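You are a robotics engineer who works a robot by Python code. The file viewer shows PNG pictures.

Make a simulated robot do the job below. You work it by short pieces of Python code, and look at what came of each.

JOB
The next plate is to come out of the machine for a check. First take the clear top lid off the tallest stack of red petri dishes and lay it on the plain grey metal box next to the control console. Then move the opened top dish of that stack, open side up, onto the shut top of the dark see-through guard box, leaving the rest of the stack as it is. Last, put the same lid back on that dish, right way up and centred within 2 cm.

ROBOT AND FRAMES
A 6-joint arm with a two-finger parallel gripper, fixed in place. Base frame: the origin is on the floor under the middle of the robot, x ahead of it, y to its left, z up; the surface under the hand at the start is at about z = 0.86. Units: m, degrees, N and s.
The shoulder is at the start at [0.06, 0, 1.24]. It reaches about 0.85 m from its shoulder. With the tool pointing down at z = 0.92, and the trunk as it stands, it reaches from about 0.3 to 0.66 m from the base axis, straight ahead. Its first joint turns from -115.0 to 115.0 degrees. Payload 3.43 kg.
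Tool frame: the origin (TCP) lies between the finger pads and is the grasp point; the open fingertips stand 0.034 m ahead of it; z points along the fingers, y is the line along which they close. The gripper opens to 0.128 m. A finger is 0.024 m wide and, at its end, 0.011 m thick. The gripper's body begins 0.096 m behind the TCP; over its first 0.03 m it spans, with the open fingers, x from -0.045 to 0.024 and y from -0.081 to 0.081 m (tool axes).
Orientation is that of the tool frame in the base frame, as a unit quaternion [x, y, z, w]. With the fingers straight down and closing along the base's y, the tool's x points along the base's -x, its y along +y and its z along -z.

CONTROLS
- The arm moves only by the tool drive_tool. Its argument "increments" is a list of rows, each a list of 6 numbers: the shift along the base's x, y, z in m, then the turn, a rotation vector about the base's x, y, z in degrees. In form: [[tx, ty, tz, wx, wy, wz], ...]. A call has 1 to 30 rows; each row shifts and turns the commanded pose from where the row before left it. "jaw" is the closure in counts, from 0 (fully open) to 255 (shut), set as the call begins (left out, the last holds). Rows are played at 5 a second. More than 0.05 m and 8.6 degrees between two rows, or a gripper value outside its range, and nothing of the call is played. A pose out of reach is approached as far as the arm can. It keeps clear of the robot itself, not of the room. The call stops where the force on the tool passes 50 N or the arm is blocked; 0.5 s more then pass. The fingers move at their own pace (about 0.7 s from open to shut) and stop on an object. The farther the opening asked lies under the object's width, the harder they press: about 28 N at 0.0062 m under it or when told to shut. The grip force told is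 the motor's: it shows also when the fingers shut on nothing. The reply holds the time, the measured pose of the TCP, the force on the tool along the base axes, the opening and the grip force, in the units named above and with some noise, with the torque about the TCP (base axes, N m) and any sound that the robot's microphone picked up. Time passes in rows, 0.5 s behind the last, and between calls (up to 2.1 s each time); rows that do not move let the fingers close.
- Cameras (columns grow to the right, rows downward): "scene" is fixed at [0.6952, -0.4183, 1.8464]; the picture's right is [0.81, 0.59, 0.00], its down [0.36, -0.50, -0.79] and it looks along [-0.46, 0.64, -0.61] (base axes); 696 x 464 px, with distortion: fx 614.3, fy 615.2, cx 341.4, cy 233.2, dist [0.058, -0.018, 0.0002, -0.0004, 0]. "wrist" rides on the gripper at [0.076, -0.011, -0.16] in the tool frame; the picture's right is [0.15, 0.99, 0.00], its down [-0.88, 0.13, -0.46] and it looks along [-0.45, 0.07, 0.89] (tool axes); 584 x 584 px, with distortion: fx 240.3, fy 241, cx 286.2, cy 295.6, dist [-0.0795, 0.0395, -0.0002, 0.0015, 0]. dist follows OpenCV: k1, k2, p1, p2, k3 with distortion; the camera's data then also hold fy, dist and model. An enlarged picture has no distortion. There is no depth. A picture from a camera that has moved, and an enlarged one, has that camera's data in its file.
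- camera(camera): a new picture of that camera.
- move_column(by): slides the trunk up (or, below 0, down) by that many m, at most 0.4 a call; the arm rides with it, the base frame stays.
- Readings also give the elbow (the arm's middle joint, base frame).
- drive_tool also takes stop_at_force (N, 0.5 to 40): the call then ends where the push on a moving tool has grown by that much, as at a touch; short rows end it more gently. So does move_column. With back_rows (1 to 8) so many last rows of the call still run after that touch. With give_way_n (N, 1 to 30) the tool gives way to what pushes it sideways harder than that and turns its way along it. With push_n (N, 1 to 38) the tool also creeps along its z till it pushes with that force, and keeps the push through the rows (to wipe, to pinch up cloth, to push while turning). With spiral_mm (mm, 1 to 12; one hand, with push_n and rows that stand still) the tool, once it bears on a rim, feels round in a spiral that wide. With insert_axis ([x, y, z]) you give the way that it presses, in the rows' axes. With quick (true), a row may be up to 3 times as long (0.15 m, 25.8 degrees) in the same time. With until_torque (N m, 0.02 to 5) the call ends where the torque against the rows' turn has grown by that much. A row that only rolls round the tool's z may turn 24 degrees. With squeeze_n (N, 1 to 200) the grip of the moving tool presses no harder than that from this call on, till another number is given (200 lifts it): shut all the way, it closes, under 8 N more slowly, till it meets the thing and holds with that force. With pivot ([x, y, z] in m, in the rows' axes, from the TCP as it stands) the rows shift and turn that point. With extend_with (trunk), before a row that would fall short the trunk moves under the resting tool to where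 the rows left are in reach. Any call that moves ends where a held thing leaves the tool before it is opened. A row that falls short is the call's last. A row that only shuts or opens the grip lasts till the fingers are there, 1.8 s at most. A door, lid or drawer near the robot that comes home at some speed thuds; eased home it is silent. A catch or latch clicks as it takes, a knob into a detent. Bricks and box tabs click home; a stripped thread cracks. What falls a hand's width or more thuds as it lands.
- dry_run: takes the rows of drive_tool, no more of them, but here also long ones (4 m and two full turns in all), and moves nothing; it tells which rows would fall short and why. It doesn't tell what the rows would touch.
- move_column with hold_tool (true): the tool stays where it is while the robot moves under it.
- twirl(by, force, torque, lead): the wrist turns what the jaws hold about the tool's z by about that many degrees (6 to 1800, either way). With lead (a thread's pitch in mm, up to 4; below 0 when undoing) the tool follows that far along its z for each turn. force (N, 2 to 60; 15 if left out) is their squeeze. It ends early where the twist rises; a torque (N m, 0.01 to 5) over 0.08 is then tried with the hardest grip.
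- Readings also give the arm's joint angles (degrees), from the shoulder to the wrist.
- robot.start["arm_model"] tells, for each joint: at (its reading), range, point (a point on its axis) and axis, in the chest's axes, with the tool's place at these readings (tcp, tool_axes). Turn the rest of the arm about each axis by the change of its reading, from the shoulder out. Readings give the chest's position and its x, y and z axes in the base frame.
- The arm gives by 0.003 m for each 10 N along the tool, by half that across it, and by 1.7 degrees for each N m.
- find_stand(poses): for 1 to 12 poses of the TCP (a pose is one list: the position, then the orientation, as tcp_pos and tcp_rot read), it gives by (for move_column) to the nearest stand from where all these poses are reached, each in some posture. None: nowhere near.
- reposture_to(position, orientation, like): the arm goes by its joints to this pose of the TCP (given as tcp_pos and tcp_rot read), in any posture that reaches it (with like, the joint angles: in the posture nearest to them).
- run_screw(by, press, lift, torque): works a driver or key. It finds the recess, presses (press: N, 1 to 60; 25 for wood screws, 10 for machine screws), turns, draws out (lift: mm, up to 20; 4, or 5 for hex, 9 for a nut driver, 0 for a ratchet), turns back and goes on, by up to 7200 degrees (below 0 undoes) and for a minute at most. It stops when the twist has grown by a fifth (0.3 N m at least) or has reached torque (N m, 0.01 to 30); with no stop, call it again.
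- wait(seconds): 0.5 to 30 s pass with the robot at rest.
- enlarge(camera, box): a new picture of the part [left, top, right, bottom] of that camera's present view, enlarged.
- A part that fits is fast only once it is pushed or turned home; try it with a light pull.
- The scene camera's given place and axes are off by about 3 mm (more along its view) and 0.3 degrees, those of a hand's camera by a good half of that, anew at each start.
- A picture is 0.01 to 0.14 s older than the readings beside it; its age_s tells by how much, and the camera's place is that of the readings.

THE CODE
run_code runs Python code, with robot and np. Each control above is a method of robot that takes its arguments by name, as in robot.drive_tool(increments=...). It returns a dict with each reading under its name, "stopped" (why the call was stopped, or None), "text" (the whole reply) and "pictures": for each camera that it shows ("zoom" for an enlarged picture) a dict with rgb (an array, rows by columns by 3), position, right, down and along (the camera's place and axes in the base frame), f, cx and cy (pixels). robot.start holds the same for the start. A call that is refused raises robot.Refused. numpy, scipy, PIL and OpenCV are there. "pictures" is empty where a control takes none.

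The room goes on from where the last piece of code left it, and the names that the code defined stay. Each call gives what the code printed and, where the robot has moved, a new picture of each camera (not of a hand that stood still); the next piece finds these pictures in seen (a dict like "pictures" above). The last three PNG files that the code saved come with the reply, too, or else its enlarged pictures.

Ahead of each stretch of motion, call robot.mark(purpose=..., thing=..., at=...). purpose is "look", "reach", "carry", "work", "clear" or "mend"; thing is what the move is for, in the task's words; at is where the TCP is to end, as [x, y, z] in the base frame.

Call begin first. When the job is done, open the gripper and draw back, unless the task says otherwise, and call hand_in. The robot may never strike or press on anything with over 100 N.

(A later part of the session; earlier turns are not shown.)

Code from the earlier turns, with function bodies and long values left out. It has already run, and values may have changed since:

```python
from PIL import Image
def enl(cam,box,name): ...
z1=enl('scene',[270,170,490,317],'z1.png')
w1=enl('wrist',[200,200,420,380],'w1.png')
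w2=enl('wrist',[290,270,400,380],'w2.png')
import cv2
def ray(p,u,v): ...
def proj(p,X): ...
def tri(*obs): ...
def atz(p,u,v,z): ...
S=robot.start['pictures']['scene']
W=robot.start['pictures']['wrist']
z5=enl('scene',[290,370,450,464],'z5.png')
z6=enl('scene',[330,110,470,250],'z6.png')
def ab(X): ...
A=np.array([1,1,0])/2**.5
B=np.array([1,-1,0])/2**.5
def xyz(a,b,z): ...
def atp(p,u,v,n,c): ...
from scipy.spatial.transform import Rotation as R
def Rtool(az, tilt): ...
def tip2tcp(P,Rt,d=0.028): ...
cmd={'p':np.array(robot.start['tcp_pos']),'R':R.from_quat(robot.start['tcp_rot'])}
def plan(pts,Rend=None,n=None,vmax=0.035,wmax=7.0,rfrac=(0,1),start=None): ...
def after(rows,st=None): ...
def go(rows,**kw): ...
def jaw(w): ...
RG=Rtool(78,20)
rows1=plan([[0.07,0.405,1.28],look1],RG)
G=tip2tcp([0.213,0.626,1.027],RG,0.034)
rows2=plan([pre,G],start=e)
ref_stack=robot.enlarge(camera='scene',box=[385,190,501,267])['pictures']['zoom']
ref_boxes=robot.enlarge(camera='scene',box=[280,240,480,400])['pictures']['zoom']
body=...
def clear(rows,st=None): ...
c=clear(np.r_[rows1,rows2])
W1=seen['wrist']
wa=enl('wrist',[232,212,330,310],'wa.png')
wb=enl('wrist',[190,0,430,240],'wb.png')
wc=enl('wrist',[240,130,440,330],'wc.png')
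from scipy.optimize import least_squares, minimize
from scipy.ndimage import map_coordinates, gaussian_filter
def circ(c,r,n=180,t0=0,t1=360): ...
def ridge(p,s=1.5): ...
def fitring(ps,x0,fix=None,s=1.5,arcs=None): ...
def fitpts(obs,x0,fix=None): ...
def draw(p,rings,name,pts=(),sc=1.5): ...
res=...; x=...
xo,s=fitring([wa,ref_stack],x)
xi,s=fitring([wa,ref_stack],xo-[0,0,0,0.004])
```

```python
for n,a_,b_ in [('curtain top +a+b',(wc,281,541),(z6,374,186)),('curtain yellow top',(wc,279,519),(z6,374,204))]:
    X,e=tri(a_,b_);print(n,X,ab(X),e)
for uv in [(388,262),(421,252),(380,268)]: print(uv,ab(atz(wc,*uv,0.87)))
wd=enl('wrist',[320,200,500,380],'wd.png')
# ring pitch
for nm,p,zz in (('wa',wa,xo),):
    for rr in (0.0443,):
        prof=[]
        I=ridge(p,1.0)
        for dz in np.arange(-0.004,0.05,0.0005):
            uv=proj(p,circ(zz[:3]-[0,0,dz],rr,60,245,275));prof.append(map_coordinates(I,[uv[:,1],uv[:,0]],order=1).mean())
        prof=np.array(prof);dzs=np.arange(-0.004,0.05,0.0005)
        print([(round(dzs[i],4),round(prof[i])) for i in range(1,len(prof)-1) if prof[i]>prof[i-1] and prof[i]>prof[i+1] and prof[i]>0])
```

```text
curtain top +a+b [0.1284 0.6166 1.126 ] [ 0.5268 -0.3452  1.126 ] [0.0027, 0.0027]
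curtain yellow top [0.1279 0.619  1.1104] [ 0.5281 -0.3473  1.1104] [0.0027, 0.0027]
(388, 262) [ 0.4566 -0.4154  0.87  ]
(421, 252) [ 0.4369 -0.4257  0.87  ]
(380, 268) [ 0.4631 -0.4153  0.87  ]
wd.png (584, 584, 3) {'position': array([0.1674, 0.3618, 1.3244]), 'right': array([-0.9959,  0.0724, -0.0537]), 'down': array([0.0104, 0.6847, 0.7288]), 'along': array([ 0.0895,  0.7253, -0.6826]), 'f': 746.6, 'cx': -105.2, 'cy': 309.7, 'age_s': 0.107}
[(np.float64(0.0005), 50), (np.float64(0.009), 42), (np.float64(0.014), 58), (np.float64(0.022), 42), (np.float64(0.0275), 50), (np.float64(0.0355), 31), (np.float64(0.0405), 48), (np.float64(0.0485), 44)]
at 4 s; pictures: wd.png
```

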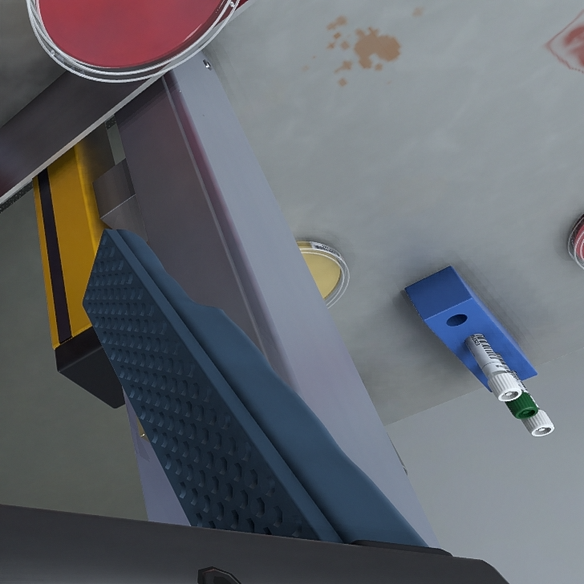

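```python
zt_=RG.as_matrix()[:,2]
G=tip2tcp([0.2126,0.6232,1.027],RG,0.034)
pre=G-0.045*zt_
rows=plan([G-0.10*zt_-0.02*np.array([np.cos(np.radians(78)),np.sin(np.radians(78)),0]),pre],vmax=0.025)
print(len(rows),robot.dry_run(increments=rows.tolist())['text'])
r=go(rows,jaw=jaw(0.105))
```

```text
9 every row is in reach
time: 6.1
tcp_pos: [0.2068, 0.5972, 1.101]
tcp_rot: [-0.62, 0.765, 0.108, 0.136]
ft_force: [-0.1, 0.3, -0.2]
torque: [0.0, -0.01, 0.02]
gripper_width: 0.1048
finger_force: 0.1
joint angles: [-76.0, 45.5, 0.0, 67.5, 0.6, 47.1, -2.3]
elbow: [0.119, 0.2302, 1.4228]
joints allow a turn about the tool's z of: [170.0, -170.0]
trunk travel left (down, up): [-0.92, 0.07]
chest position: [0.0014, -0.0004, 1.2388]
chest axes: [[1.0, 0.0, -0.0001], [0.0, 1.0, -0.0001], [0.0001, 0.0001, 1.0]]
cmd [0.207  0.5968 1.1012] err mm [-0.2  0.4 -0.2] rot err [-0.04 -0.19  0.01]
at 6 s; pictures: scene, wrist
```

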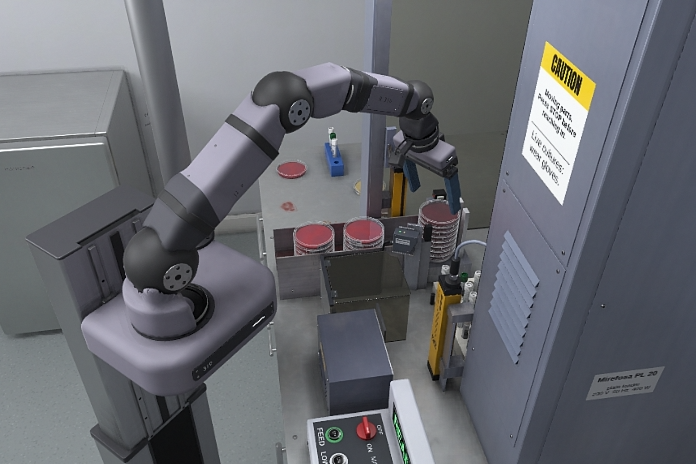

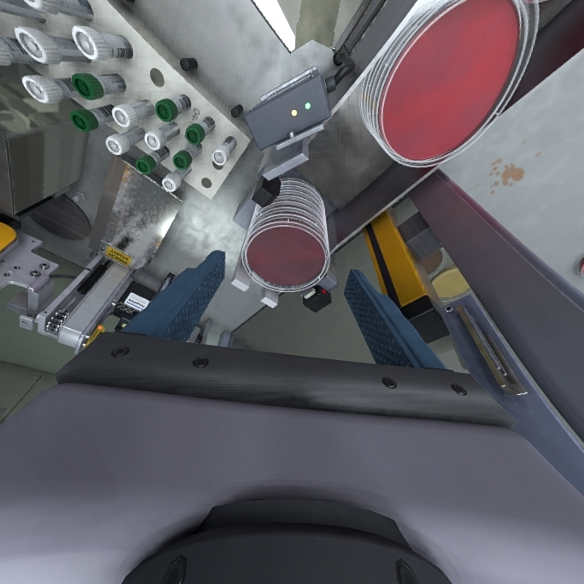

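```python
W2=seen['wrist'];S2=seen['scene'];r2=r
we=enl('wrist',[200,170,380,350],'we.png')
wf=enl('wrist',[232,205,342,315],'wf.png')
sa=enl('scene',[375,150,491,250],'sa.png')
```

```text
we.png (584, 584, 3) {'position': array([0.1915, 0.4723, 1.2243]), 'right': array([-0.9959,  0.0726, -0.0545]), 'down': array([0.0101, 0.6853, 0.7283]), 'along': array([ 0.0902,  0.7247, -0.6831]), 'f': 758.4, 'cx': 280.3, 'cy': 408.3, 'age_s': 0.108}
wf.png (584, 584, 3) {'position': array([0.1915, 0.4723, 1.2243]), 'right': array([-0.9959,  0.0726, -0.0545]), 'down': array([0.0101, 0.6853, 0.7283]), 'along': array([ 0.0902,  0.7247, -0.6831]), 'f': 1257.0, 'cx': 288.2, 'cy': 480.8, 'age_s': 0.108}
sa.png (460, 696, 3) {'position': array([ 0.6952, -0.4183,  1.8464]), 'right': array([0.8108, 0.5853, 0.    ]), 'down': array([ 0.3576, -0.4954, -0.7916]), 'along': array([-0.4634,  0.6418, -0.611 ]), 'f': 2830.1, 'cx': -73.0, 'cy': 382.3, 'age_s': 0.125}
at 6 s; pictures: we.png, wf.png, sa.png
```

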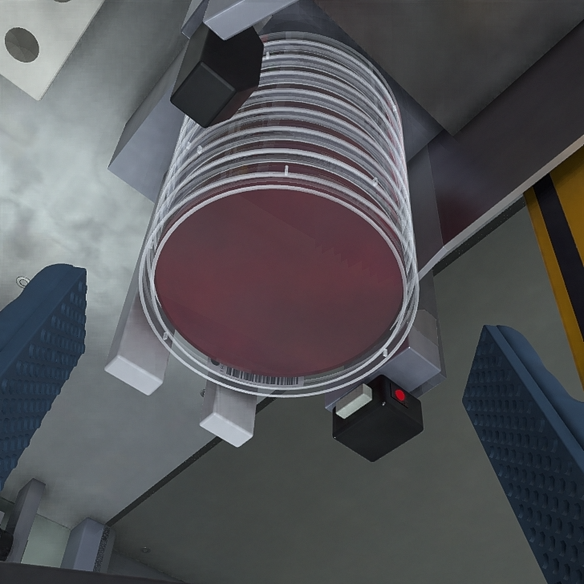

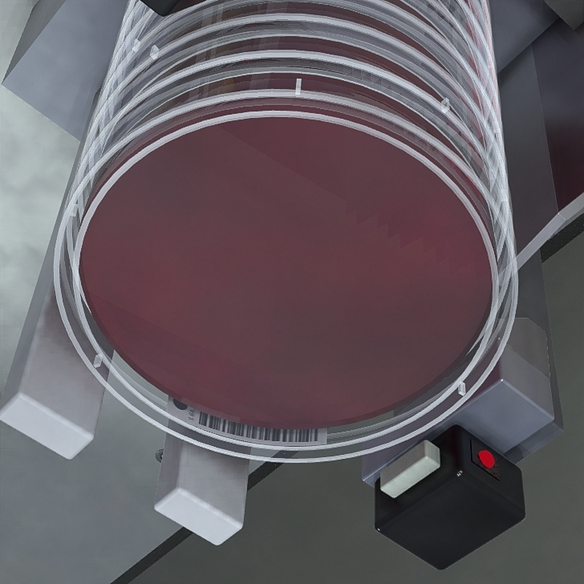

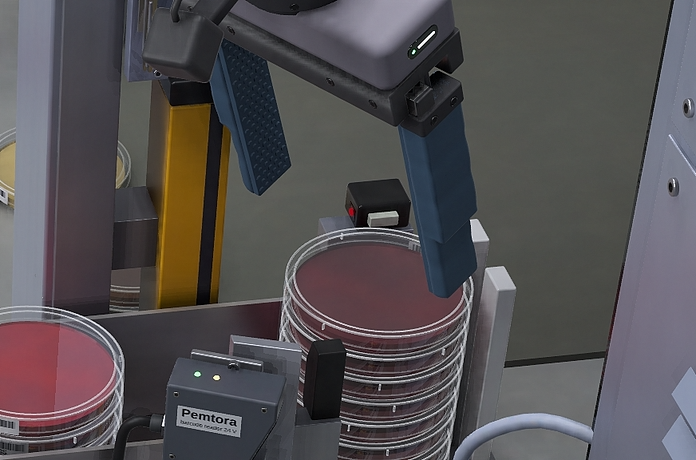

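```python
x1,_=fitring([wf],xo,fix=[2],s=2);print('wf',x1)
x2,s=fitring([wa,wf],xo,s=2);print('both',x2,s)
x3,s=fitring([wa,wf],xi,s=2);print('inner',x3,s)
for n,a_,b_ in [('red',(wa,437,493),(wf,486,458)),('tick',(wa,292,249),(wf,298,87)),('tick2',(wa,415,443),(wf,461,388)),('tick3',(wa,154,426),(wf,98,361)),('ledg',(wc,142,223),(W2,307,105.5))]:
    X,e=tri(a_,b_);print(n,X,ab(X),e)
def toolpts(r,L): return np.array(r['tcp_pos'])+R.from_quat(r['tcp_rot']).apply(np.array(L))
w=r2['gripper_width']/2
L=[[sx*0.012,sy*w,0.034] for sx in(1,-1) for sy in (1,-1)]
print(proj(we,toolpts(r2,L)).round(1));print(proj(sa,toolpts(r2,L)).round(1))
draw(we,[x2,x3],'a.png',toolpts(r2,L));draw(sa,[x2],'b.png',toolpts(r2,L))
```

```text
wf [0.2136 0.6227 1.0354 0.0435]
both [0.2139 0.6262 1.0312 0.0446] 49.9
inner [0.2136 0.6252 1.0324 0.0405] 58.4
red [0.1718 0.6853 1.0176] [ 0.6061 -0.3631  1.0176] [0.0005, 0.0005]
tick [0.2081 0.5822 1.0284] [ 0.5588 -0.2645  1.0284] [0.0005, 0.0005]
tick2 [0.1782 0.6607 1.02  ] [ 0.5932 -0.3412  1.02  ] [0.0006, 0.0006]
tick3 [0.2476 0.6241 1.05  ] [ 0.6164 -0.2662  1.05  ] [0.0, 0.0]
ledg [0.1899 0.4967 1.0428] [ 0.4855 -0.2169  1.0428] [0.0007, 0.0007]
[[481.4 321.9]
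 [ 90.3 266.7]
 [459.  400.8]
 [ 87.5 351. ]]
[[260.8 213.3]
 [426.7 306.2]
 [293.  182.1]
 [459.5 273.1]]
at 6 s; pictures: a.png, b.png
```

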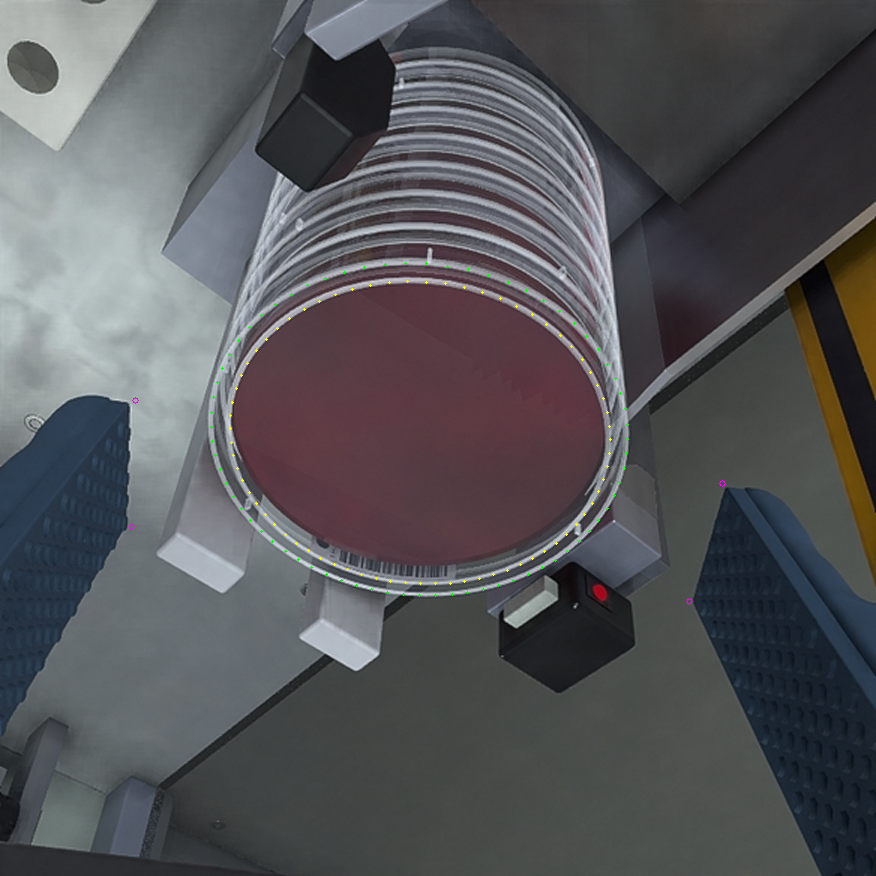

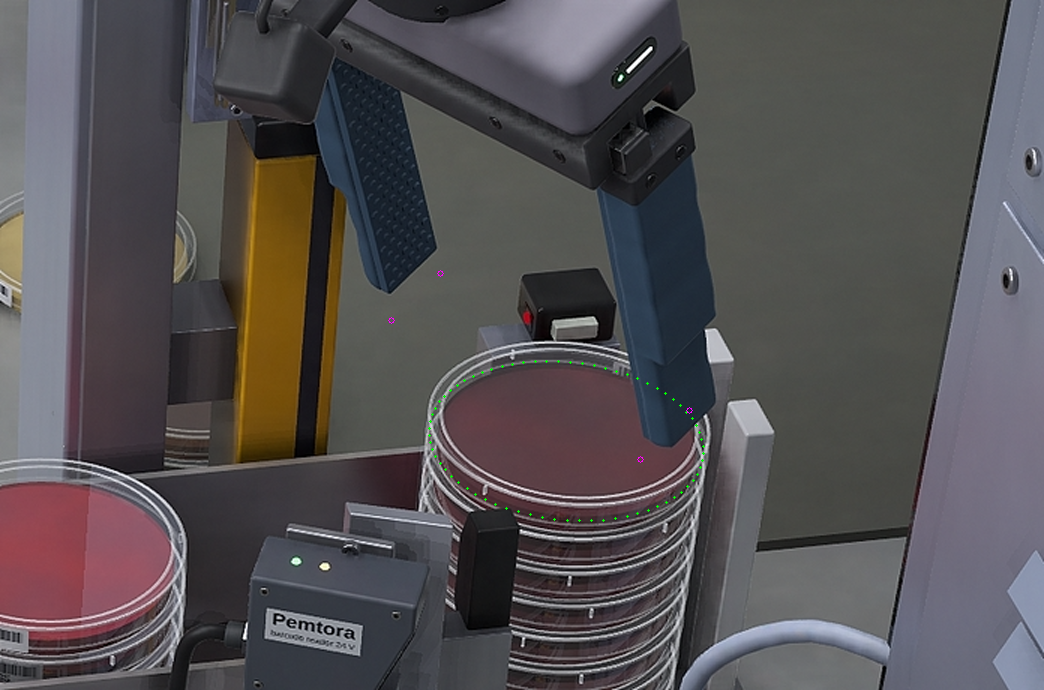

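```python
r0=robot.start
def ringobs(p,x0,arc=(0,360),s=1.5,n=16):
    x,sc=fitring([p],x0,fix=[2],s=s,arcs=[arc]);return x,sc,proj(p,circ(x[:3],x[3],n+1,*arc))[:n]
def seed(p,pts,z):
    P=np.array([atz(p,u,v,z) for u,v in pts])[:,:2]
    o=least_squares(lambda x:np.linalg.norm(P-x[:2],axis=1)-x[2],[*P.mean(0),0.044]);return np.array([o.x[0],o.x[1],z,o.x[2]])
RO={}
def addring(name,key,p,pts,z,arc=(0,360),s=1.5):
    x,sc,uv=ringobs(p,seed(p,pts,z),arc,s);RO[(name,key)]=(p,uv,x);print(name,key,x,sc)
addring('s3','wa',wa,[(290,255),(290,494),(126,370),(447,380)],1.031)
addring('s3','wf',wf,[(290,92),(290,460),(57,275),(516,290)],1.031,s=2)
addring('s3','S',ref_stack,[(207,120),(450,135),(320,59),(335,200)],1.031)
addring('s2','w2',w2,[(175,63),(170,251),(65,165),(277,150)],1.0)
addring('s2','wc',wc,[(360,85),(340,276),(256,190),(456,165)],1.0)
addring('s2','S',z1,[(235,187),(361,187),(298,147),(298,228)],1.0,s=1)
addring('s1','w1',w1,[(247,165),(247,271),(190,219),(304,215)],1.0,s=1)
addring('s1','S',z1,[(78,200),(205,200),(141,160),(141,241)],1.0,s=1)
ims=[]
for k,(p,uv,x) in RO.items():
    draw(p,[x],'t.png',sc=1);im=np.array(Image.open('t.png'));c=uv.mean(0);h=int(np.ptp(uv[:,0])*0.6)
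    im=cv2.getRectSubPix(im,(2*h,2*h),tuple(map(float,c)));ims.append(cv2.resize(im,(360,360),interpolation=cv2.INTER_CUBIC))
Image.fromarray(np.vstack([np.hstack(ims[:4]),np.hstack(ims[4:])])).save('a.png')
# fingertip crops
sb=enl('scene',[372,160,462,222],'b.png')
```

```text
s3 wa [0.2132 0.6272 1.031  0.045 ] 36.7
s3 wf [0.2141 0.6262 1.031  0.0446] 36.7
s3 S [0.2097 0.6358 1.031  0.0458] 32.4
s2 w2 [0.0925 0.5066 1.     0.0453] 31.9
s2 wc [0.0922 0.5052 1.     0.0453] 29.7
s2 S [0.0848 0.5121 1.     0.0442] 21.0
s1 w1 [0.0112 0.427  1.     0.0449] 18.6
s1 S [0.0043 0.4357 1.     0.044 ] 19.7
b.png (460, 696, 3) {'position': array([ 0.6952, -0.4183,  1.8464]), 'right': array([0.8108, 0.5853, 0.    ]), 'down': array([ 0.3576, -0.4954, -0.7916]), 'along': array([-0.4634,  0.6418, -0.611 ]), 'f': 4566.5, 'cx': -213.3, 'cy': 542.5, 'age_s': 0.125}
at 6 s; pictures: t.png, a.png, b.png
```

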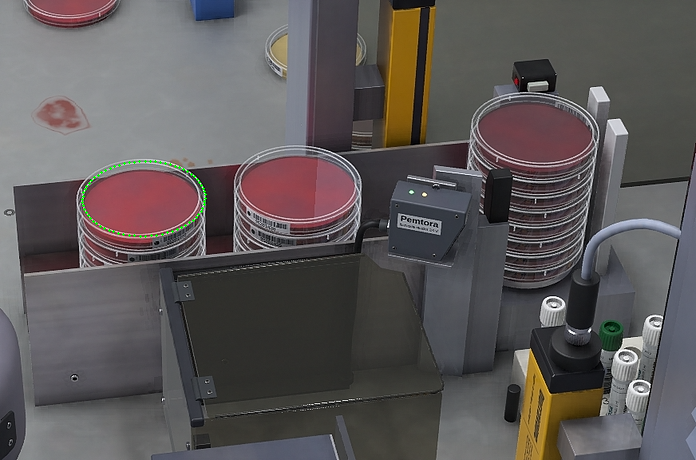

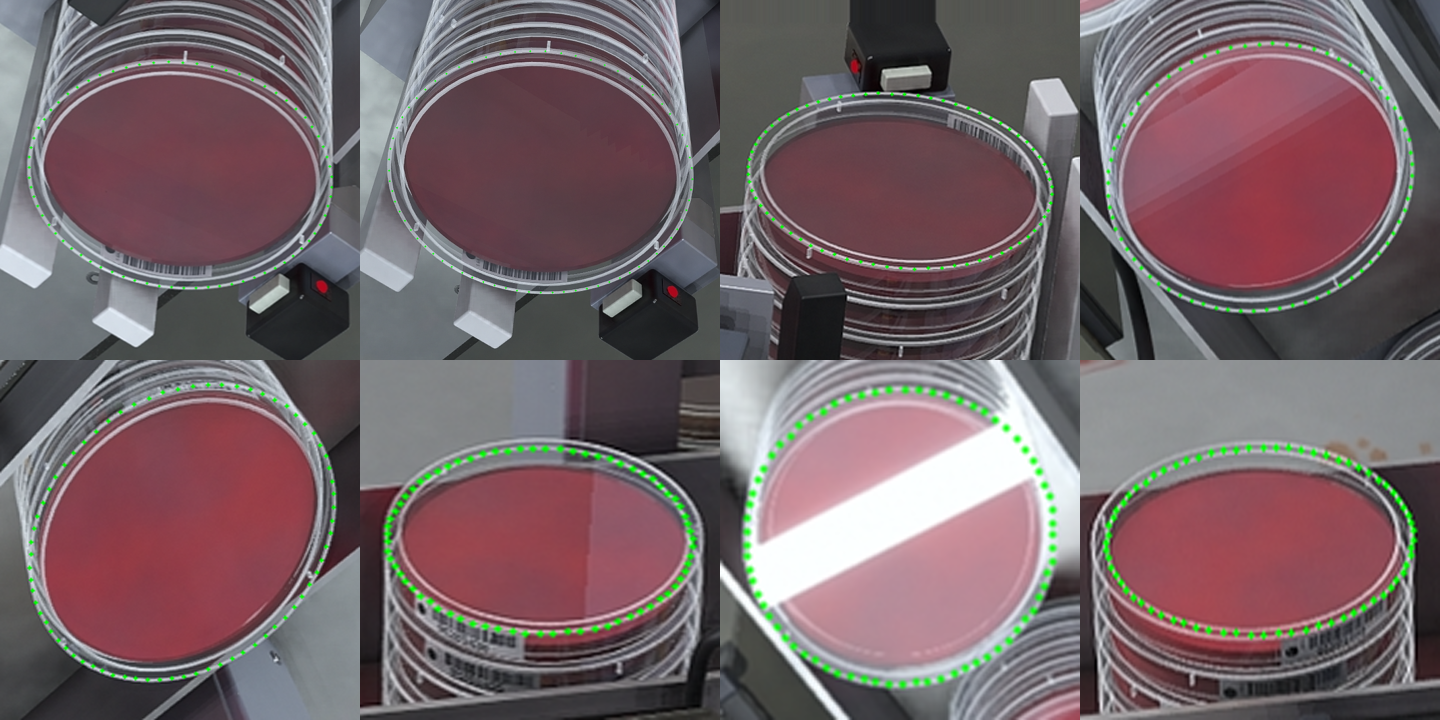

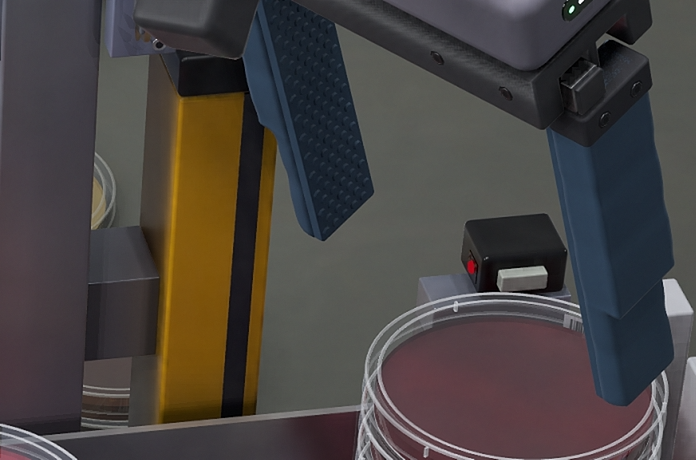

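```python
sc_=robot.enlarge(camera='scene',box=[283,200,399,277])['pictures']['zoom']
def conv(p,q,pts): return [tuple(proj(q,sum(ray(p,u,v)))[0]) for u,v in pts]
addring('s2','S',sc_,conv(z1,sc_,[(234.5,187),(361.5,187),(298,146.5),(298,228.5)]),1.0,s=1.2)
addring('s1','S',sc_,conv(z1,sc_,[(77.5,200),(205,200),(141,159.5),(141,242)]),1.0,s=1.2)
draw(sc_,[RO[('s2','S')][2],RO[('s1','S')][2]],'a.png')
def iswrist(p): return np.linalg.norm(np.array(p['position'])-S['position'])>0.01
def adj(p,cw,cs):
    c=cw if iswrist(p) else cs
    M=np.stack([p['right'],p['down'],p['along']],1)
    U,_,Vt=np.linalg.svd(M);M=U@Vt
    M2=M@R.from_rotvec(np.radians(c[3:])).as_matrix()
    q=dict(p);q['position']=np.array(p['position'])+M@(c[:3]*1e-3);q['right'],q['down'],q['along']=M2.T;return q
PT={'ledg':[(w2,118,402),(wc,142,223),(W2,307,105.5),(ref_stack,93,246)],
    'ledy':[(w2,120,418),(wc,122,231),(W2,294,113),(ref_stack,118,251)],
    'red':[(wa,437,493),(wf,486,458),(ref_stack,293,35)],
    'tick':[(wa,292,249),(wf,298,87),(ref_stack,257,186)],
    'tick2':[(wa,415,443),(wf,461,388),(ref_stack,280,68)],
    'guardc':[(wb,32,232),(ref_boxes,436,158)],
    'hs1':[(w1,172,294),(wb,470,133),(ref_boxes,198,66)],
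    'stain':[(z1,62,114),(W,394,152),(W1,506,211.5)]}
del PT['hs1']
FT=[(we,r2,1,1,485,325),(we,r2,-1,1,463,401),(we,r2,1,-1,85,269),(we,r2,-1,-1,85,350),(sb,r2,1,1,324,241),(sb,r2,-1,1,374,193)]
def BA(verbose=True):
    names=list(PT);rn=sorted({k[0] for k in RO})
    x0=np.r_[np.zeros(12),0,0,0,45,np.concatenate([tri(*PT[n])[0]*1e3 for n in names]),np.concatenate([[v[2][:3]*1e3 for k,v in RO.items() if k[0]==n][0] for n in rn])]
    def un(x):
        return x[:6],x[6:12],x[12:15]*1e-3,x[15]*1e-3,dict(zip(names,x[16:16+3*len(names)].reshape(-1,3)*1e-3)),dict(zip(rn,x[16+3*len(names):].reshape(-1,3)*1e-3))
    def f(x):
        cw,cs,ft,rad,P,C=un(x);res=[cw/[1.2,1.2,1.8,.15,.15,.15],cs/[3,3,5,.3,.3,.3],ft/[0.0007,0.001,0.0007]]
        def sig(p,X): return max(0.7,p['f']*0.0005/np.linalg.norm(X-p['position']))
        for n in names:
            for p,u,v in PT[n]: res.append((proj(adj(p,cw,cs),P[n])[0]-[u,v])/(sig(p,P[n])*(3 if n=='stain' else 1.3)))
        for p,rr,sx,sy,u,v in FT:
            X=toolpts(rr,[sx*(0.012+ft[0]),sy*(rr['gripper_width']/2+ft[1]),0.034+ft[2]]);res.append((proj(adj(p,cw,cs),X)[0]-[u,v])/sig(p,X))
        for (n,k),(p,uv,_) in RO.items():
            q=adj(p,cw,cs);X=[]
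            for u,v in uv:
                o,d=ray(q,u,v);X.append(o+d*(C[n][2]-o[2])/d[2])
            e=np.linalg.norm(np.array(X)[:,:2]-C[n][:2],axis=1)-rad
            res.append(e.mean()[None]/0.00015);res.append((e-e.mean())/0.001)
        return np.concatenate(res)
    o=least_squares(f,x0,loss='soft_l1');cov=np.linalg.inv(o.jac.T@o.jac);sd=np.sqrt(np.diag(cov))
    cw,cs,ft,rad,P,C=un(o.x)
    print('cost',o.cost,len(o.fun));print('cw',cw.round(2),'cs',cs.round(2),'ft',ft.round(4),'rad',round(rad,4))
    for n in P: print(n,P[n].round(4),ab(P[n]))
    for i,n in enumerate(rn): print(n,C[n].round(4),ab(C[n]),sd[16+3*len(names)+3*i:][:3].round(2))
    return cw,cs,rad,P,C
cw,cs,rad,P_,C_=BA()
```

```text
s2 S [0.0847 0.5121 1.     0.0442] 20.6
s1 S [0.0026 0.4346 1.     0.046 ] 32.0
cost 27.25299554535403 207
cw [ 0.97  0.58  0.35  0.24 -0.23  0.08] cs [-0.07  1.93  4.89 -0.24  0.05 -0.04] ft [-0.0005  0.0008 -0.0001] rad 0.0453
ledg [0.1896 0.4972 1.0404] [ 0.4856 -0.2175  1.0404]
ledy [0.1982 0.5002 1.0404] [ 0.4939 -0.2136  1.0404]
red [0.1727 0.6761 1.0255] [ 0.6002 -0.356   1.0255]
tick [0.2087 0.5848 1.0231] [ 0.5611 -0.2659  1.0231]
tick2 [0.1787 0.6558 1.0241] [ 0.5901 -0.3374  1.0241]
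guardc [0.2822 0.3911 0.9887] [ 0.476  -0.077   0.9887]
stain [-0.2315  0.6185  0.86  ] [ 0.2737 -0.601   0.86  ]
s1 [0.0104 0.4261 0.9989] [ 0.3087 -0.294   0.9989] [0.56 0.58 1.15]
s2 [0.0918 0.5051 0.9979] [ 0.4221 -0.2923  0.9979] [0.41 0.53 1.04]
s3 [0.2143 0.6286 1.0275] [ 0.596  -0.2929  1.0275] [0.35 0.84 1.03]
at 6 s; pictures: a.png
```

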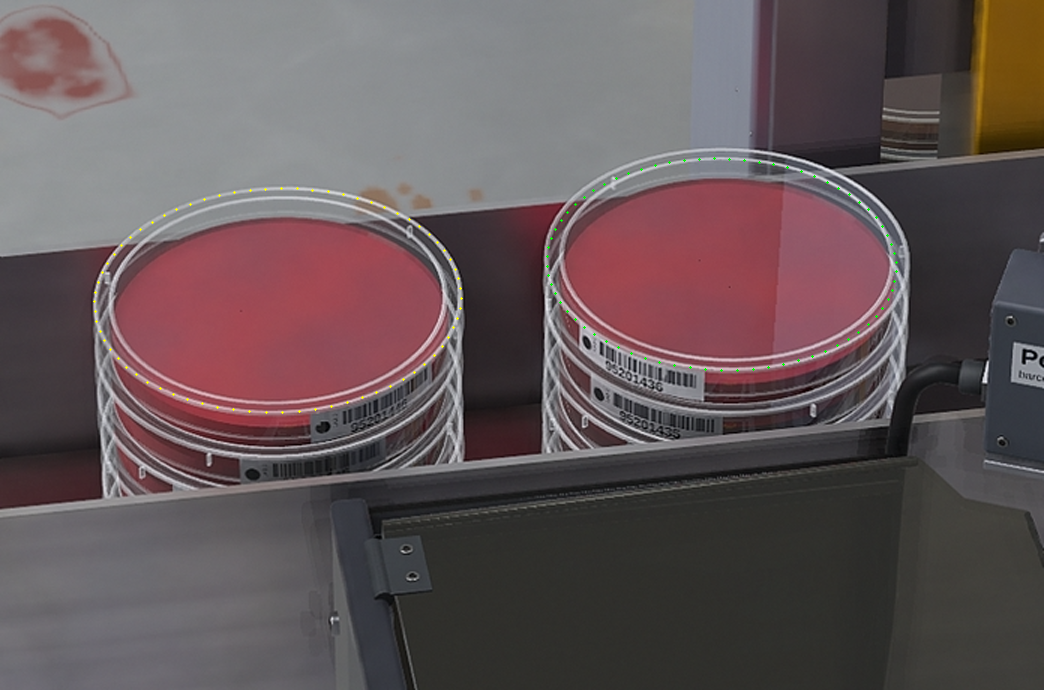

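```python
addring('s2','S',sc_,[(545/1.5,262/1.5),(908/1.5,255/1.5),(727/1.5,149/1.5),(727/1.5,369/1.5)],1.0,s=1.0)
cw,cs,rad,P_,C_=BA()
def cal(p): return adj(p,cw,cs)
def ringprof(p,c,rr,arc,dzs=np.arange(-0.004,0.045,0.00025),s=1.0):
    I=ridge(p,s);prof=[]
    for dz in dzs:
        uv=proj(p,circ(np.array(c[:3])-[0,0,dz],rr,60,*arc));prof.append(map_coordinates(I,[uv[:,1],uv[:,0]],order=1).mean())
    return [(float(round(dzs[i]*1e3,2)),round(prof[i])) for i in range(1,len(prof)-1) if prof[i]>prof[i-1] and prof[i]>prof[i+1] and prof[i]>5]
print(ringprof(cal(wf),C_['s3'],rad,(245,275)))
print(ringprof(cal(wa),C_['s3'],rad,(245,275)))
print(ringprof(cal(ref_stack),C_['s3'],rad,(295,325),np.arange(-0.004,0.12,0.00025)))
wg=enl('wrist',[262,195,322,255],'b.png')
```

```text
s2 S [0.0844 0.5146 1.     0.046 ] 34.5
cost 10.727281757921865 207
cw [ 0.84  0.39  0.23  0.17 -0.22  0.12] cs [-0.6   0.95  4.87 -0.3   0.07 -0.17] ft [-0.0005  0.0009 -0.0001] rad 0.0453
ledg [0.1896 0.4972 1.0408] [ 0.4856 -0.2174  1.0408]
ledy [0.1983 0.5002 1.0407] [ 0.4939 -0.2135  1.0407]
red [0.1727 0.6761 1.0258] [ 0.6002 -0.3559  1.0258]
tick [0.2087 0.5848 1.0232] [ 0.5611 -0.2659  1.0232]
tick2 [0.1787 0.6558 1.0242] [ 0.5901 -0.3374  1.0242]
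guardc [0.2822 0.3913 0.9886] [ 0.4762 -0.0772  0.9886]
stain [-0.2317  0.6187  0.8588] [ 0.2737 -0.6013  0.8588]
s1 [0.0107 0.4261 0.9985] [ 0.3089 -0.2937  0.9985] [0.56 0.57 1.16]
s2 [0.092  0.5053 0.999 ] [ 0.4223 -0.2922  0.999 ] [0.39 0.52 1.03]
s3 [0.2143 0.6287 1.0276] [ 0.5961 -0.293   1.0276] [0.34 0.83 1.02]
[(0.25, 40), (8.0, 39), (14.0, 46), (21.5, 35), (28.25, 39), (35.0, 12), (36.25, 7)]
[(-0.25, 51), (8.5, 42), (13.5, 60), (22.0, 44), (27.5, 50), (35.75, 31), (40.75, 48)]
[(-3.0, 45), (0.0, 49), (8.25, 21), (11.25, 24), (14.0, 56), (22.0, 18), (25.0, 34), (27.75, 51), (36.0, 21), (38.75, 14), (41.5, 50), (49.5, 17), (52.5, 22), (55.25, 54), (63.25, 17), (66.25, 31), (69.25, 45), (77.25, 14), (80.0, 28), (83.0, 54), (91.25, 19), (94.0, 13), (96.75, 44), (104.75, 14), (108.25, 15), (112.0, 21)]
b.png (584, 584, 3) {'position': array([0.1915, 0.4723, 1.2243]), 'right': array([-0.9959,  0.0726, -0.0545]), 'down': array([0.0101, 0.6853, 0.7283]), 'along': array([ 0.0902,  0.7247, -0.6831]), 'f': 2295.1, 'cx': 236.4, 'cy': 971.3, 'age_s': 0.108}
at 6 s; pictures: b.png
```

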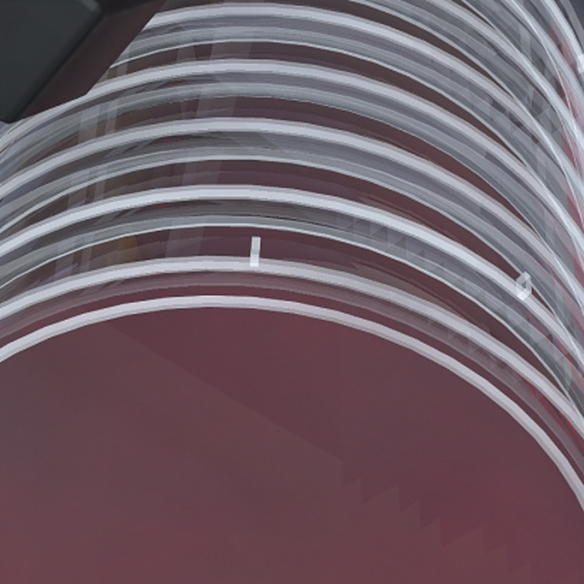

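```python
def radial(az): return np.array([np.cos(np.radians(az)),np.sin(np.radians(az)),0])
lidc=C_['s3'].copy()
tipL=np.array([lidc[0],lidc[1],1.0241])+0.005*radial(78)
G=tip2tcp(tipL,RG,0.034)
print(G,G-cmd['p'])
rows=plan([G],vmax=0.012)
print(len(rows),robot.dry_run(increments=rows.tolist())['text'])
robot.mark(purpose='reach',thing='clear top lid of the tallest stack',at=G.round(4).tolist())
r=go(rows,stop_at_force=5)
r3=r
wh=enl('wrist',[205,190,375,360],'a.png')
sd=enl('scene',[392,170,492,250],'b.png')
```

```text
[0.21293899 0.62219545 1.05604955] [ 0.00595668  0.0254246  -0.04518617]
6 every row is in reach
time: 8.6
tcp_pos: [0.2132, 0.6228, 1.0544]
tcp_rot: [-0.62, 0.766, 0.107, 0.136]
ft_force: [-0.5, 0.0, 0.4]
torque: [-0.04, -0.03, 0.01]
gripper_width: 0.1048
finger_force: 0.1
joint angles: [-76.1, 55.0, 0.0, 58.7, 0.6, 46.4, -2.2]
elbow: [0.1239, 0.2564, 1.3823]
joints allow a turn about the tool's z of: [170.0, -170.0]
trunk travel left (down, up): [-0.92, 0.07]
chest position: [0.0013, -0.0004, 1.2388]
chest axes: [[1.0, 0.0, 0.0], [0.0, 1.0, -0.0001], [0.0, 0.0001, 1.0]]
cmd [0.2129 0.6222 1.056 ] err mm [ 0.3  0.6 -1.6] rot err [-0.14 -0.25 -0.07]
a.png (584, 584, 3) {'position': array([0.1972, 0.4985, 1.1801]), 'right': array([-0.9958,  0.074 , -0.0546]), 'down': array([0.0109, 0.6846, 0.7288]), 'along': array([ 0.0913,  0.7252, -0.6825]), 'f': 807.6, 'cx': 279.4, 'cy': 363.2, 'age_s': 0.131}
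b.png (460, 696, 3) {'position': array([ 0.6952, -0.4183,  1.8464]), 'right': array([0.8108, 0.5853, 0.    ]), 'down': array([ 0.3576, -0.4954, -0.7916]), 'along': array([-0.4634,  0.6418, -0.611 ]), 'f': 3536.8, 'cx': -229.7, 'cy': 363.0, 'age_s': 0.115}
at 9 s; pictures: scene, wrist, a.png, b.png
```

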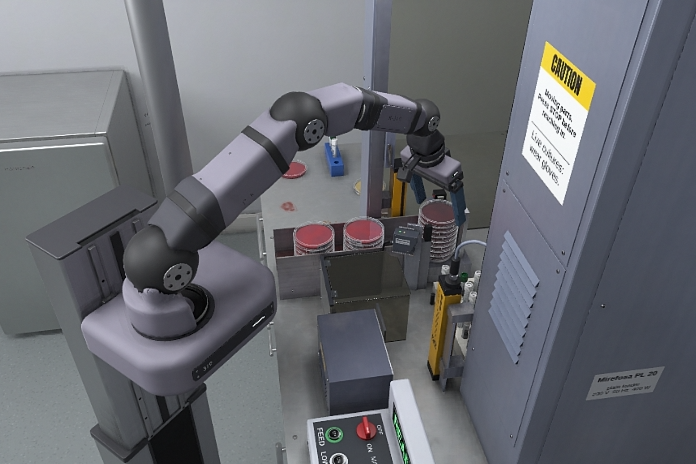

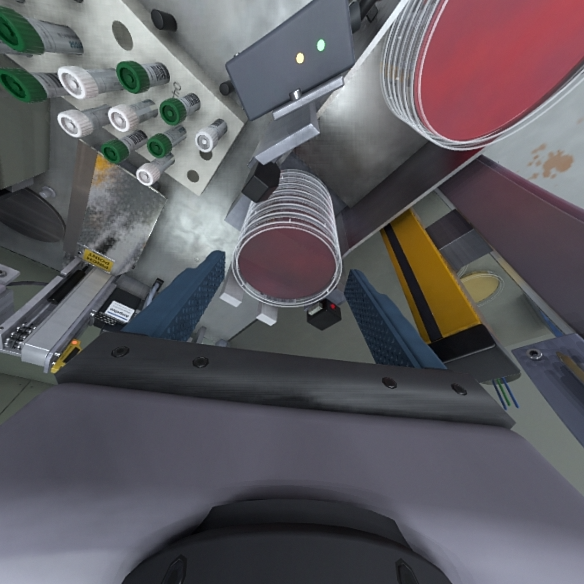

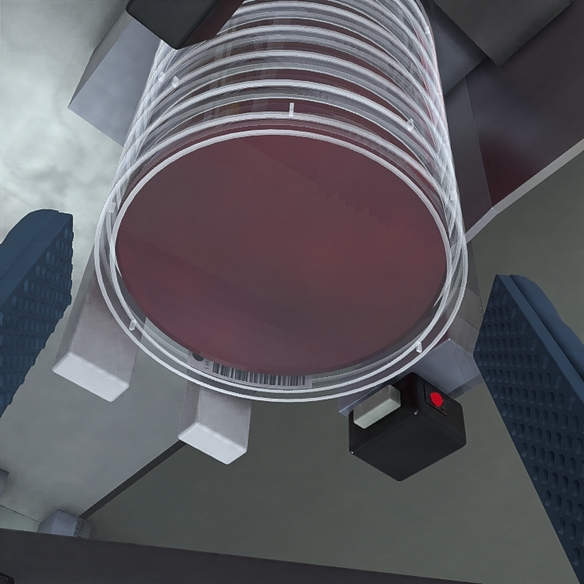

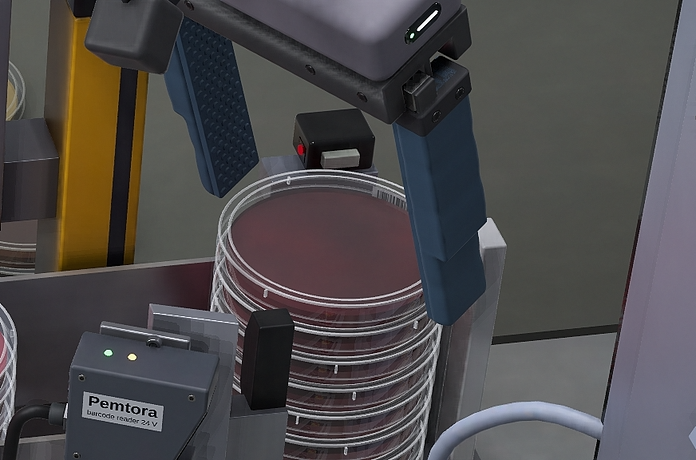

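```python
for i in range(4):
    q=robot.camera(camera='wrist');print(q.get('tcp_pos'),q['pictures']['wrist']['position'],q['pictures']['wrist']['along'],q.get('time'))
x,sc,uv=ringobs(wh,seed(wh,[(290,116),(290,399),(97,250),(466,265)],1.028),s=1.5);print(x,sc);RO[('s3','wh')]=(wh,uv,x)
PT['red'].append((wh,437,399));PT['tick'].append((wh,291.5,109))
# tool pose from the (less noisy) camera pose
def frame(p):
    M=np.stack([p['right'],p['down'],p['along']],1);U,_,Vt=np.linalg.svd(M);return U@Vt
Mc=R.from_quat([0,1,0,0]).as_matrix().T@frame(W)
def toolpose(p):
    Rt=frame(p)@Mc.T;return {'tcp_pos':np.array(p['position'])-Rt@np.array([0.076,-0.011,-0.16]),'tcp_rot':R.from_matrix(Rt).as_quat()}
for p,rr in ((W,r0),(W1,None),(W2,r2),(wh,r3)):
    t=toolpose(p);print(t['tcp_pos'].round(4),t['tcp_rot'].round(4),rr and rr['tcp_pos'])
t2=dict(toolpose(W2),gripper_width=0.1048);t3=dict(toolpose(wh),gripper_width=0.1048)
FT=[(we,t2,1,1,485,325),(we,t2,-1,1,463,401),(we,t2,1,-1,85,269),(we,t2,-1,-1,85,350),(sb,t2,1,1,324,241),(sb,t2,-1,1,374,193),(sd,t3,1,1,220,198),(sd,t3,-1,1,259,161)]
cw,cs,rad,P_,C_=BA()
L=[[sx*0.012,sy*0.052,0.034] for sx in(1,-1) for sy in (1,-1)]
print(toolpts(t3,L).round(4))
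print('lid in tool',R.from_quat(t3['tcp_rot']).inv().apply(C_['s3']-t3['tcp_pos']).round(4))
```

```text
None [0.1972 0.4985 1.1801] [ 0.0913  0.7252 -0.6825] None
None [0.1972 0.4985 1.1801] [ 0.0913  0.7252 -0.6825] None
None [0.1972 0.4985 1.1801] [ 0.0913  0.7252 -0.6825] None
None [0.1972 0.4985 1.1801] [ 0.0913  0.7252 -0.6825] None
[0.2154 0.6303 1.028  0.0454] 37.3
[-0.0718  0.3994  1.3125] [0. 1. 0. 0.] [-0.0716, 0.3982, 1.3135]
[0.1835 0.4874 1.2001] [-0.6193  0.7657  0.1081  0.1362] None
[0.2077 0.5978 1.0999] [-0.6193  0.7658  0.1076  0.1362] [0.2068, 0.5972, 1.101]
[0.2136 0.6241 1.0558] [-0.6187  0.7661  0.1078  0.1366] [0.2132, 0.6228, 1.0544]
cost 25.296963430197525 232
cw [ 0.17 -0.34 -0.92 -0.01 -0.25  0.06] cs [-1.99  1.41  0.75 -0.29  0.15 -0.25] ft [-0.0003  0.0016 -0.0004] rad 0.0454
ledg [0.1906 0.4965 1.0415] [ 0.4859 -0.2163  1.0415]
ledy [0.1992 0.4995 1.0415] [ 0.4941 -0.2124  1.0415]
red [0.1737 0.6764 1.0263] [ 0.6011 -0.3555  1.0263]
tick [0.2098 0.5849 1.0237] [ 0.5619 -0.2652  1.0237]
tick2 [0.1795 0.656  1.0246] [ 0.5908 -0.3369  1.0246]
guardc [0.2833 0.391  0.9887] [ 0.4768 -0.0761  0.9887]
stain [-0.2308  0.6182  0.8589] [ 0.274  -0.6003  0.8589]
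s1 [0.0116 0.4253 0.9988] [ 0.3089 -0.2925  0.9988] [0.52 0.54 1.25]
s2 [0.0929 0.5048 0.9994] [ 0.4227 -0.2912  0.9994] [0.36 0.52 1.08]
s3 [0.2154 0.6287 1.0283] [ 0.5969 -0.2922  1.0283] [0.32 0.77 0.98]
[[0.163  0.6354 1.0195]
 [0.2646 0.6135 1.0199]
 [0.1677 0.6575 1.0278]
 [0.2694 0.6355 1.0282]]
lid in tool [ 0.0048 -0.0007  0.0275]
at 9 s; pictures: none, as the robot has not moved
```

```python
r=go([[0]*6],jaw=255,squeeze_n=8)
wi=enl('wrist',[205,190,375,360],'a.png')
se=enl('scene',[392,170,492,250],'b.png')
```

```text
time: 10.0
tcp_pos: [0.2131, 0.6227, 1.0545]
tcp_rot: [-0.62, 0.765, 0.108, 0.136]
ft_force: [-0.3, -0.6, 0.5]
mean force: [-0.04, -0.08, -0.06]
torque: [0.0, 0.0, -0.02]
gripper_width: 0.0914
finger_force: 7.4
joint angles: [-76.1, 54.9, 0.0, 58.8, 0.6, 46.3, -2.2]
elbow: [0.1229, 0.2556, 1.3799]
joints allow a turn about the tool's z of: [170.0, -170.0]
trunk travel left (down, up): [-0.92, 0.07]
chest position: [0.0013, -0.0005, 1.2388]
chest axes: [[1.0, 0.0, 0.0], [0.0, 1.0, 0.0], [0.0, 0.0, 1.0]]
cmd [0.2129 0.6222 1.056 ] err mm [ 0.2  0.5 -1.5] rot err [-0.04 -0.19  0.01]
a.png (584, 584, 3) {'position': array([0.197 , 0.4983, 1.1801]), 'right': array([-0.9958,  0.0739, -0.0547]), 'down': array([0.0107, 0.6841, 0.7292]), 'along': array([ 0.0913,  0.7256, -0.682 ]), 'f': 807.6, 'cx': 279.4, 'cy': 363.2, 'age_s': 0.126}
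b.png (460, 696, 3) {'position': array([ 0.6952, -0.4183,  1.8464]), 'right': array([0.8108, 0.5853, 0.    ]), 'down': array([ 0.3576, -0.4954, -0.7916]), 'along': array([-0.4634,  0.6418, -0.611 ]), 'f': 3536.8, 'cx': -229.7, 'cy': 363.0, 'age_s': 0.11}
at 10 s; pictures: scene, wrist, a.png, b.png
```

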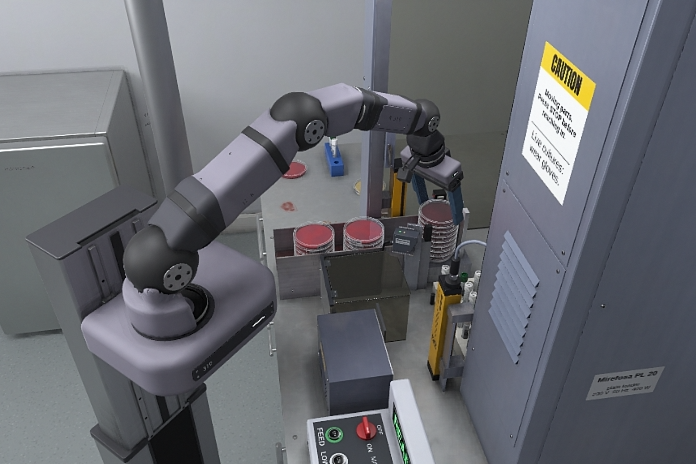

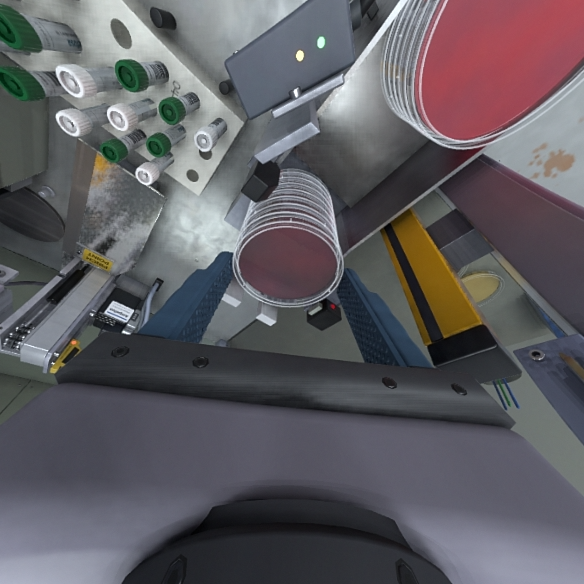

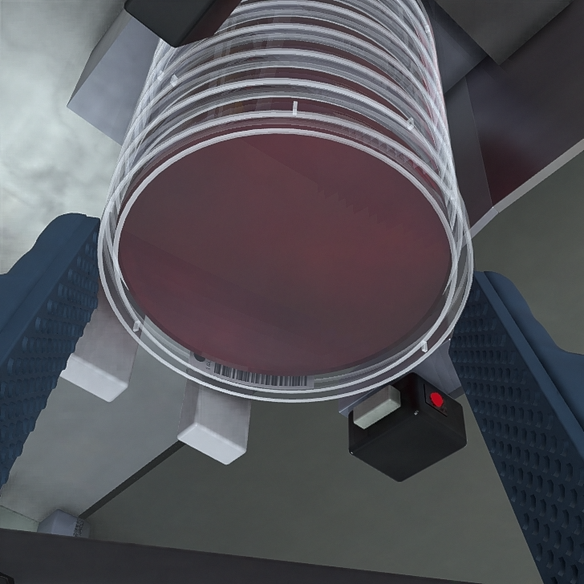

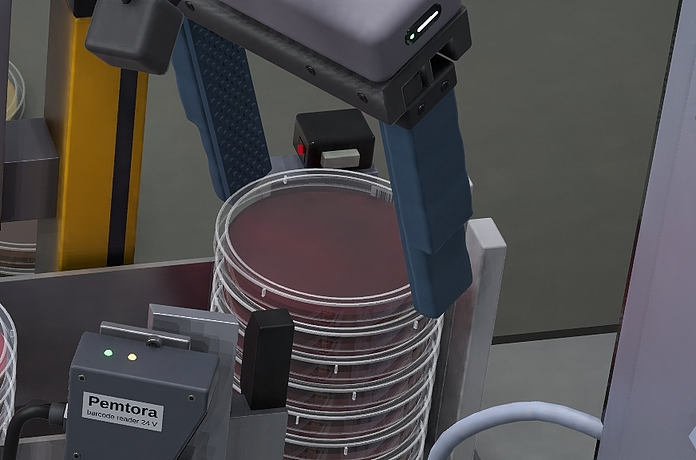

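```python
gb=enl('scene',[305,300,405,400],'a.png')
im=cv2.resize(w1['rgb'][260:450,0:190],None,fx=4,fy=4,interpolation=cv2.INTER_CUBIC);Image.fromarray(im).save('b.png')
im=cv2.resize(W1['rgb'][0:100,170:290],None,fx=6,fy=6,interpolation=cv2.INTER_CUBIC);Image.fromarray(im).save('c.png')
```

```text
a.png (460, 696, 3) {'position': array([ 0.6952, -0.4183,  1.8464]), 'right': array([0.8108, 0.5853, 0.    ]), 'down': array([ 0.3576, -0.4954, -0.7916]), 'along': array([-0.4634,  0.6418, -0.611 ]), 'f': 2846.2, 'cx': 284.8, 'cy': -308.8, 'age_s': 0.11}
at 10 s; pictures: a.png, b.png, c.png
```

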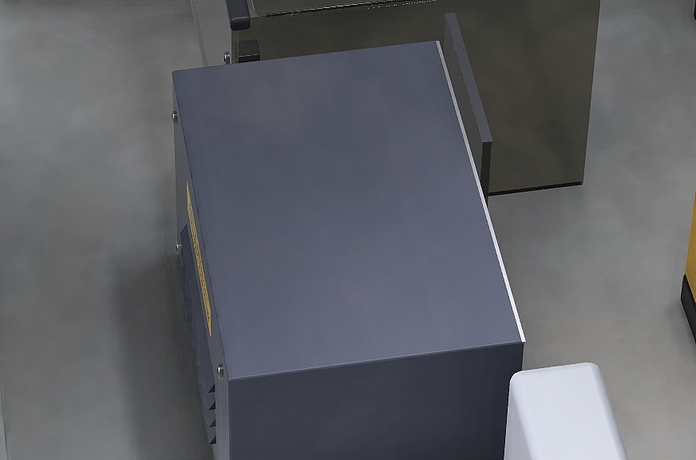

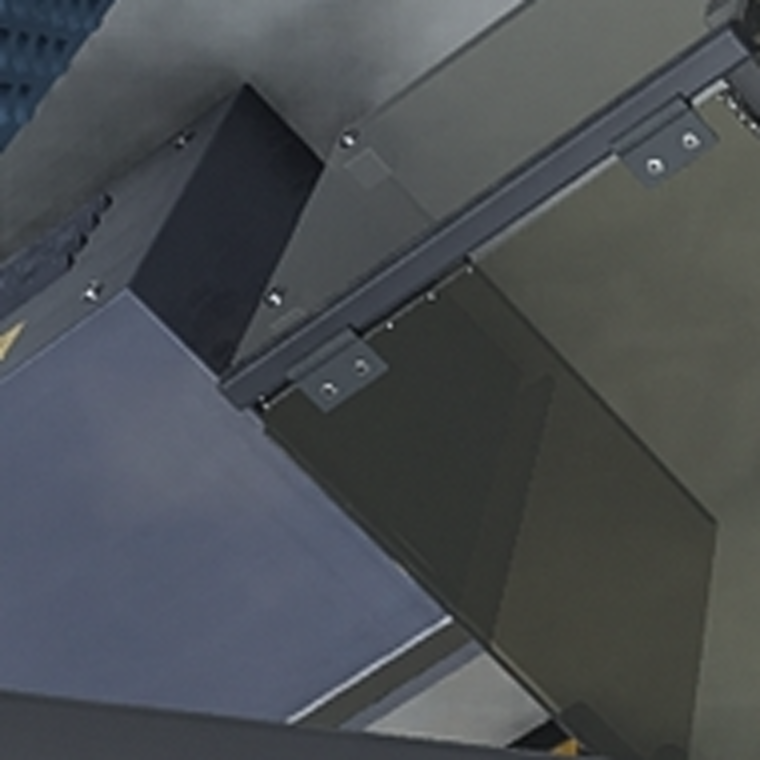

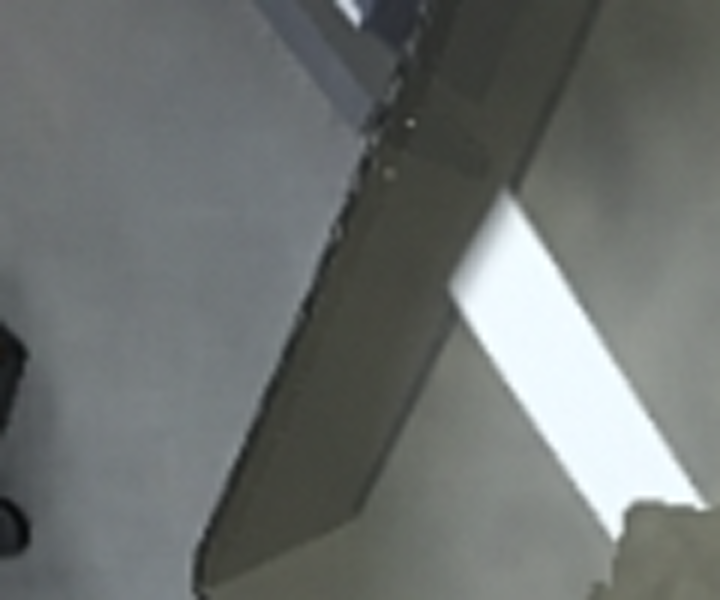

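```python
def u4(u,v): return ((u+.5)/4-.5,(v+.5)/4-.5+260)
for n,a_,b_ in [('box corner',u4(129,290),(173,71)),('screw top',u4(92,292),(175,116)),('screw low',u4(182,141),(179,247))]:
    X,e=tri((cal(w1),*a_),(cal(gb),*b_));print(n,X,ab(X),e)
print('box bottom',ab(atz(cal(w1),*u4(246,84),0.86)))
for n,a_,b_ in [('hingeA1',u4(690,140),(406/1.5,548/1.5)),('hingeA2',u4(655,164),(413/1.5,576/1.5))]:
    X,e=tri((cal(w1),*a_),(cal(sc_),*b_));print(n,X,ab(X),e)
Xc,_=tri((cal(w1),*u4(129,290)),(cal(gb),173,71));zb=Xc[2]
bc=np.array([atz(cal(gb),u,v,zb) for u,v in [(173,71),(439,41),(525,342),(229,379)]]);print([ab(x) for x in bc],bc.mean(0))
gc=np.array([atz(cal(z1),u,v,0.9887) for u,v in [(172,270),(200,419),(443,391),(376,256),(194,297),(216,395)]]);print([ab(x) for x in gc])
print('console top',[ab(atz(cal(z5),470,82,z)) for z in (0.98,1.0,1.02,1.04)])
```

```text
box corner [0.1575 0.2479 0.9726] [ 0.2867 -0.0639  0.9726] [0.0002, 0.0002]
screw top [0.1669 0.2361 0.9607] [ 0.285  -0.0489  0.9607] [0.0006, 0.0006]
screw low [0.1674 0.2357 0.8784] [ 0.285  -0.0483  0.8784] [0.0008, 0.0008]
box bottom [ 0.2857 -0.0641  0.86  ]
hingeA1 [0.0905 0.373  0.9923] [ 0.3277 -0.1998  0.9923] [0.0004, 0.0004]
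hingeA2 [0.0976 0.3661 0.9919] [ 0.3279 -0.1899  0.9919] [0.0004, 0.0004]
[array([ 0.2869, -0.0639,  0.9726]), array([ 0.4023, -0.0641,  0.9726]), array([0.4023, 0.1008, 0.9726]), array([0.2871, 0.1007, 0.9726])] [0.256725 0.230725 0.9726  ]
[array([ 0.3216, -0.2213,  0.9887]), array([ 0.3192, -0.0744,  0.9887]), array([ 0.4769, -0.0757,  0.9887]), array([ 0.464 , -0.2147,  0.9887]), array([ 0.3325, -0.1909,  0.9887]), array([ 0.3325, -0.0943,  0.9887])]
console top [array([0.4057, 0.1201, 0.98  ]), array([0.4009, 0.1356, 1.    ]), array([0.396 , 0.1509, 1.02  ]), array([0.391 , 0.1663, 1.04  ])]
at 10 s; pictures: none, as the robot has not moved
```

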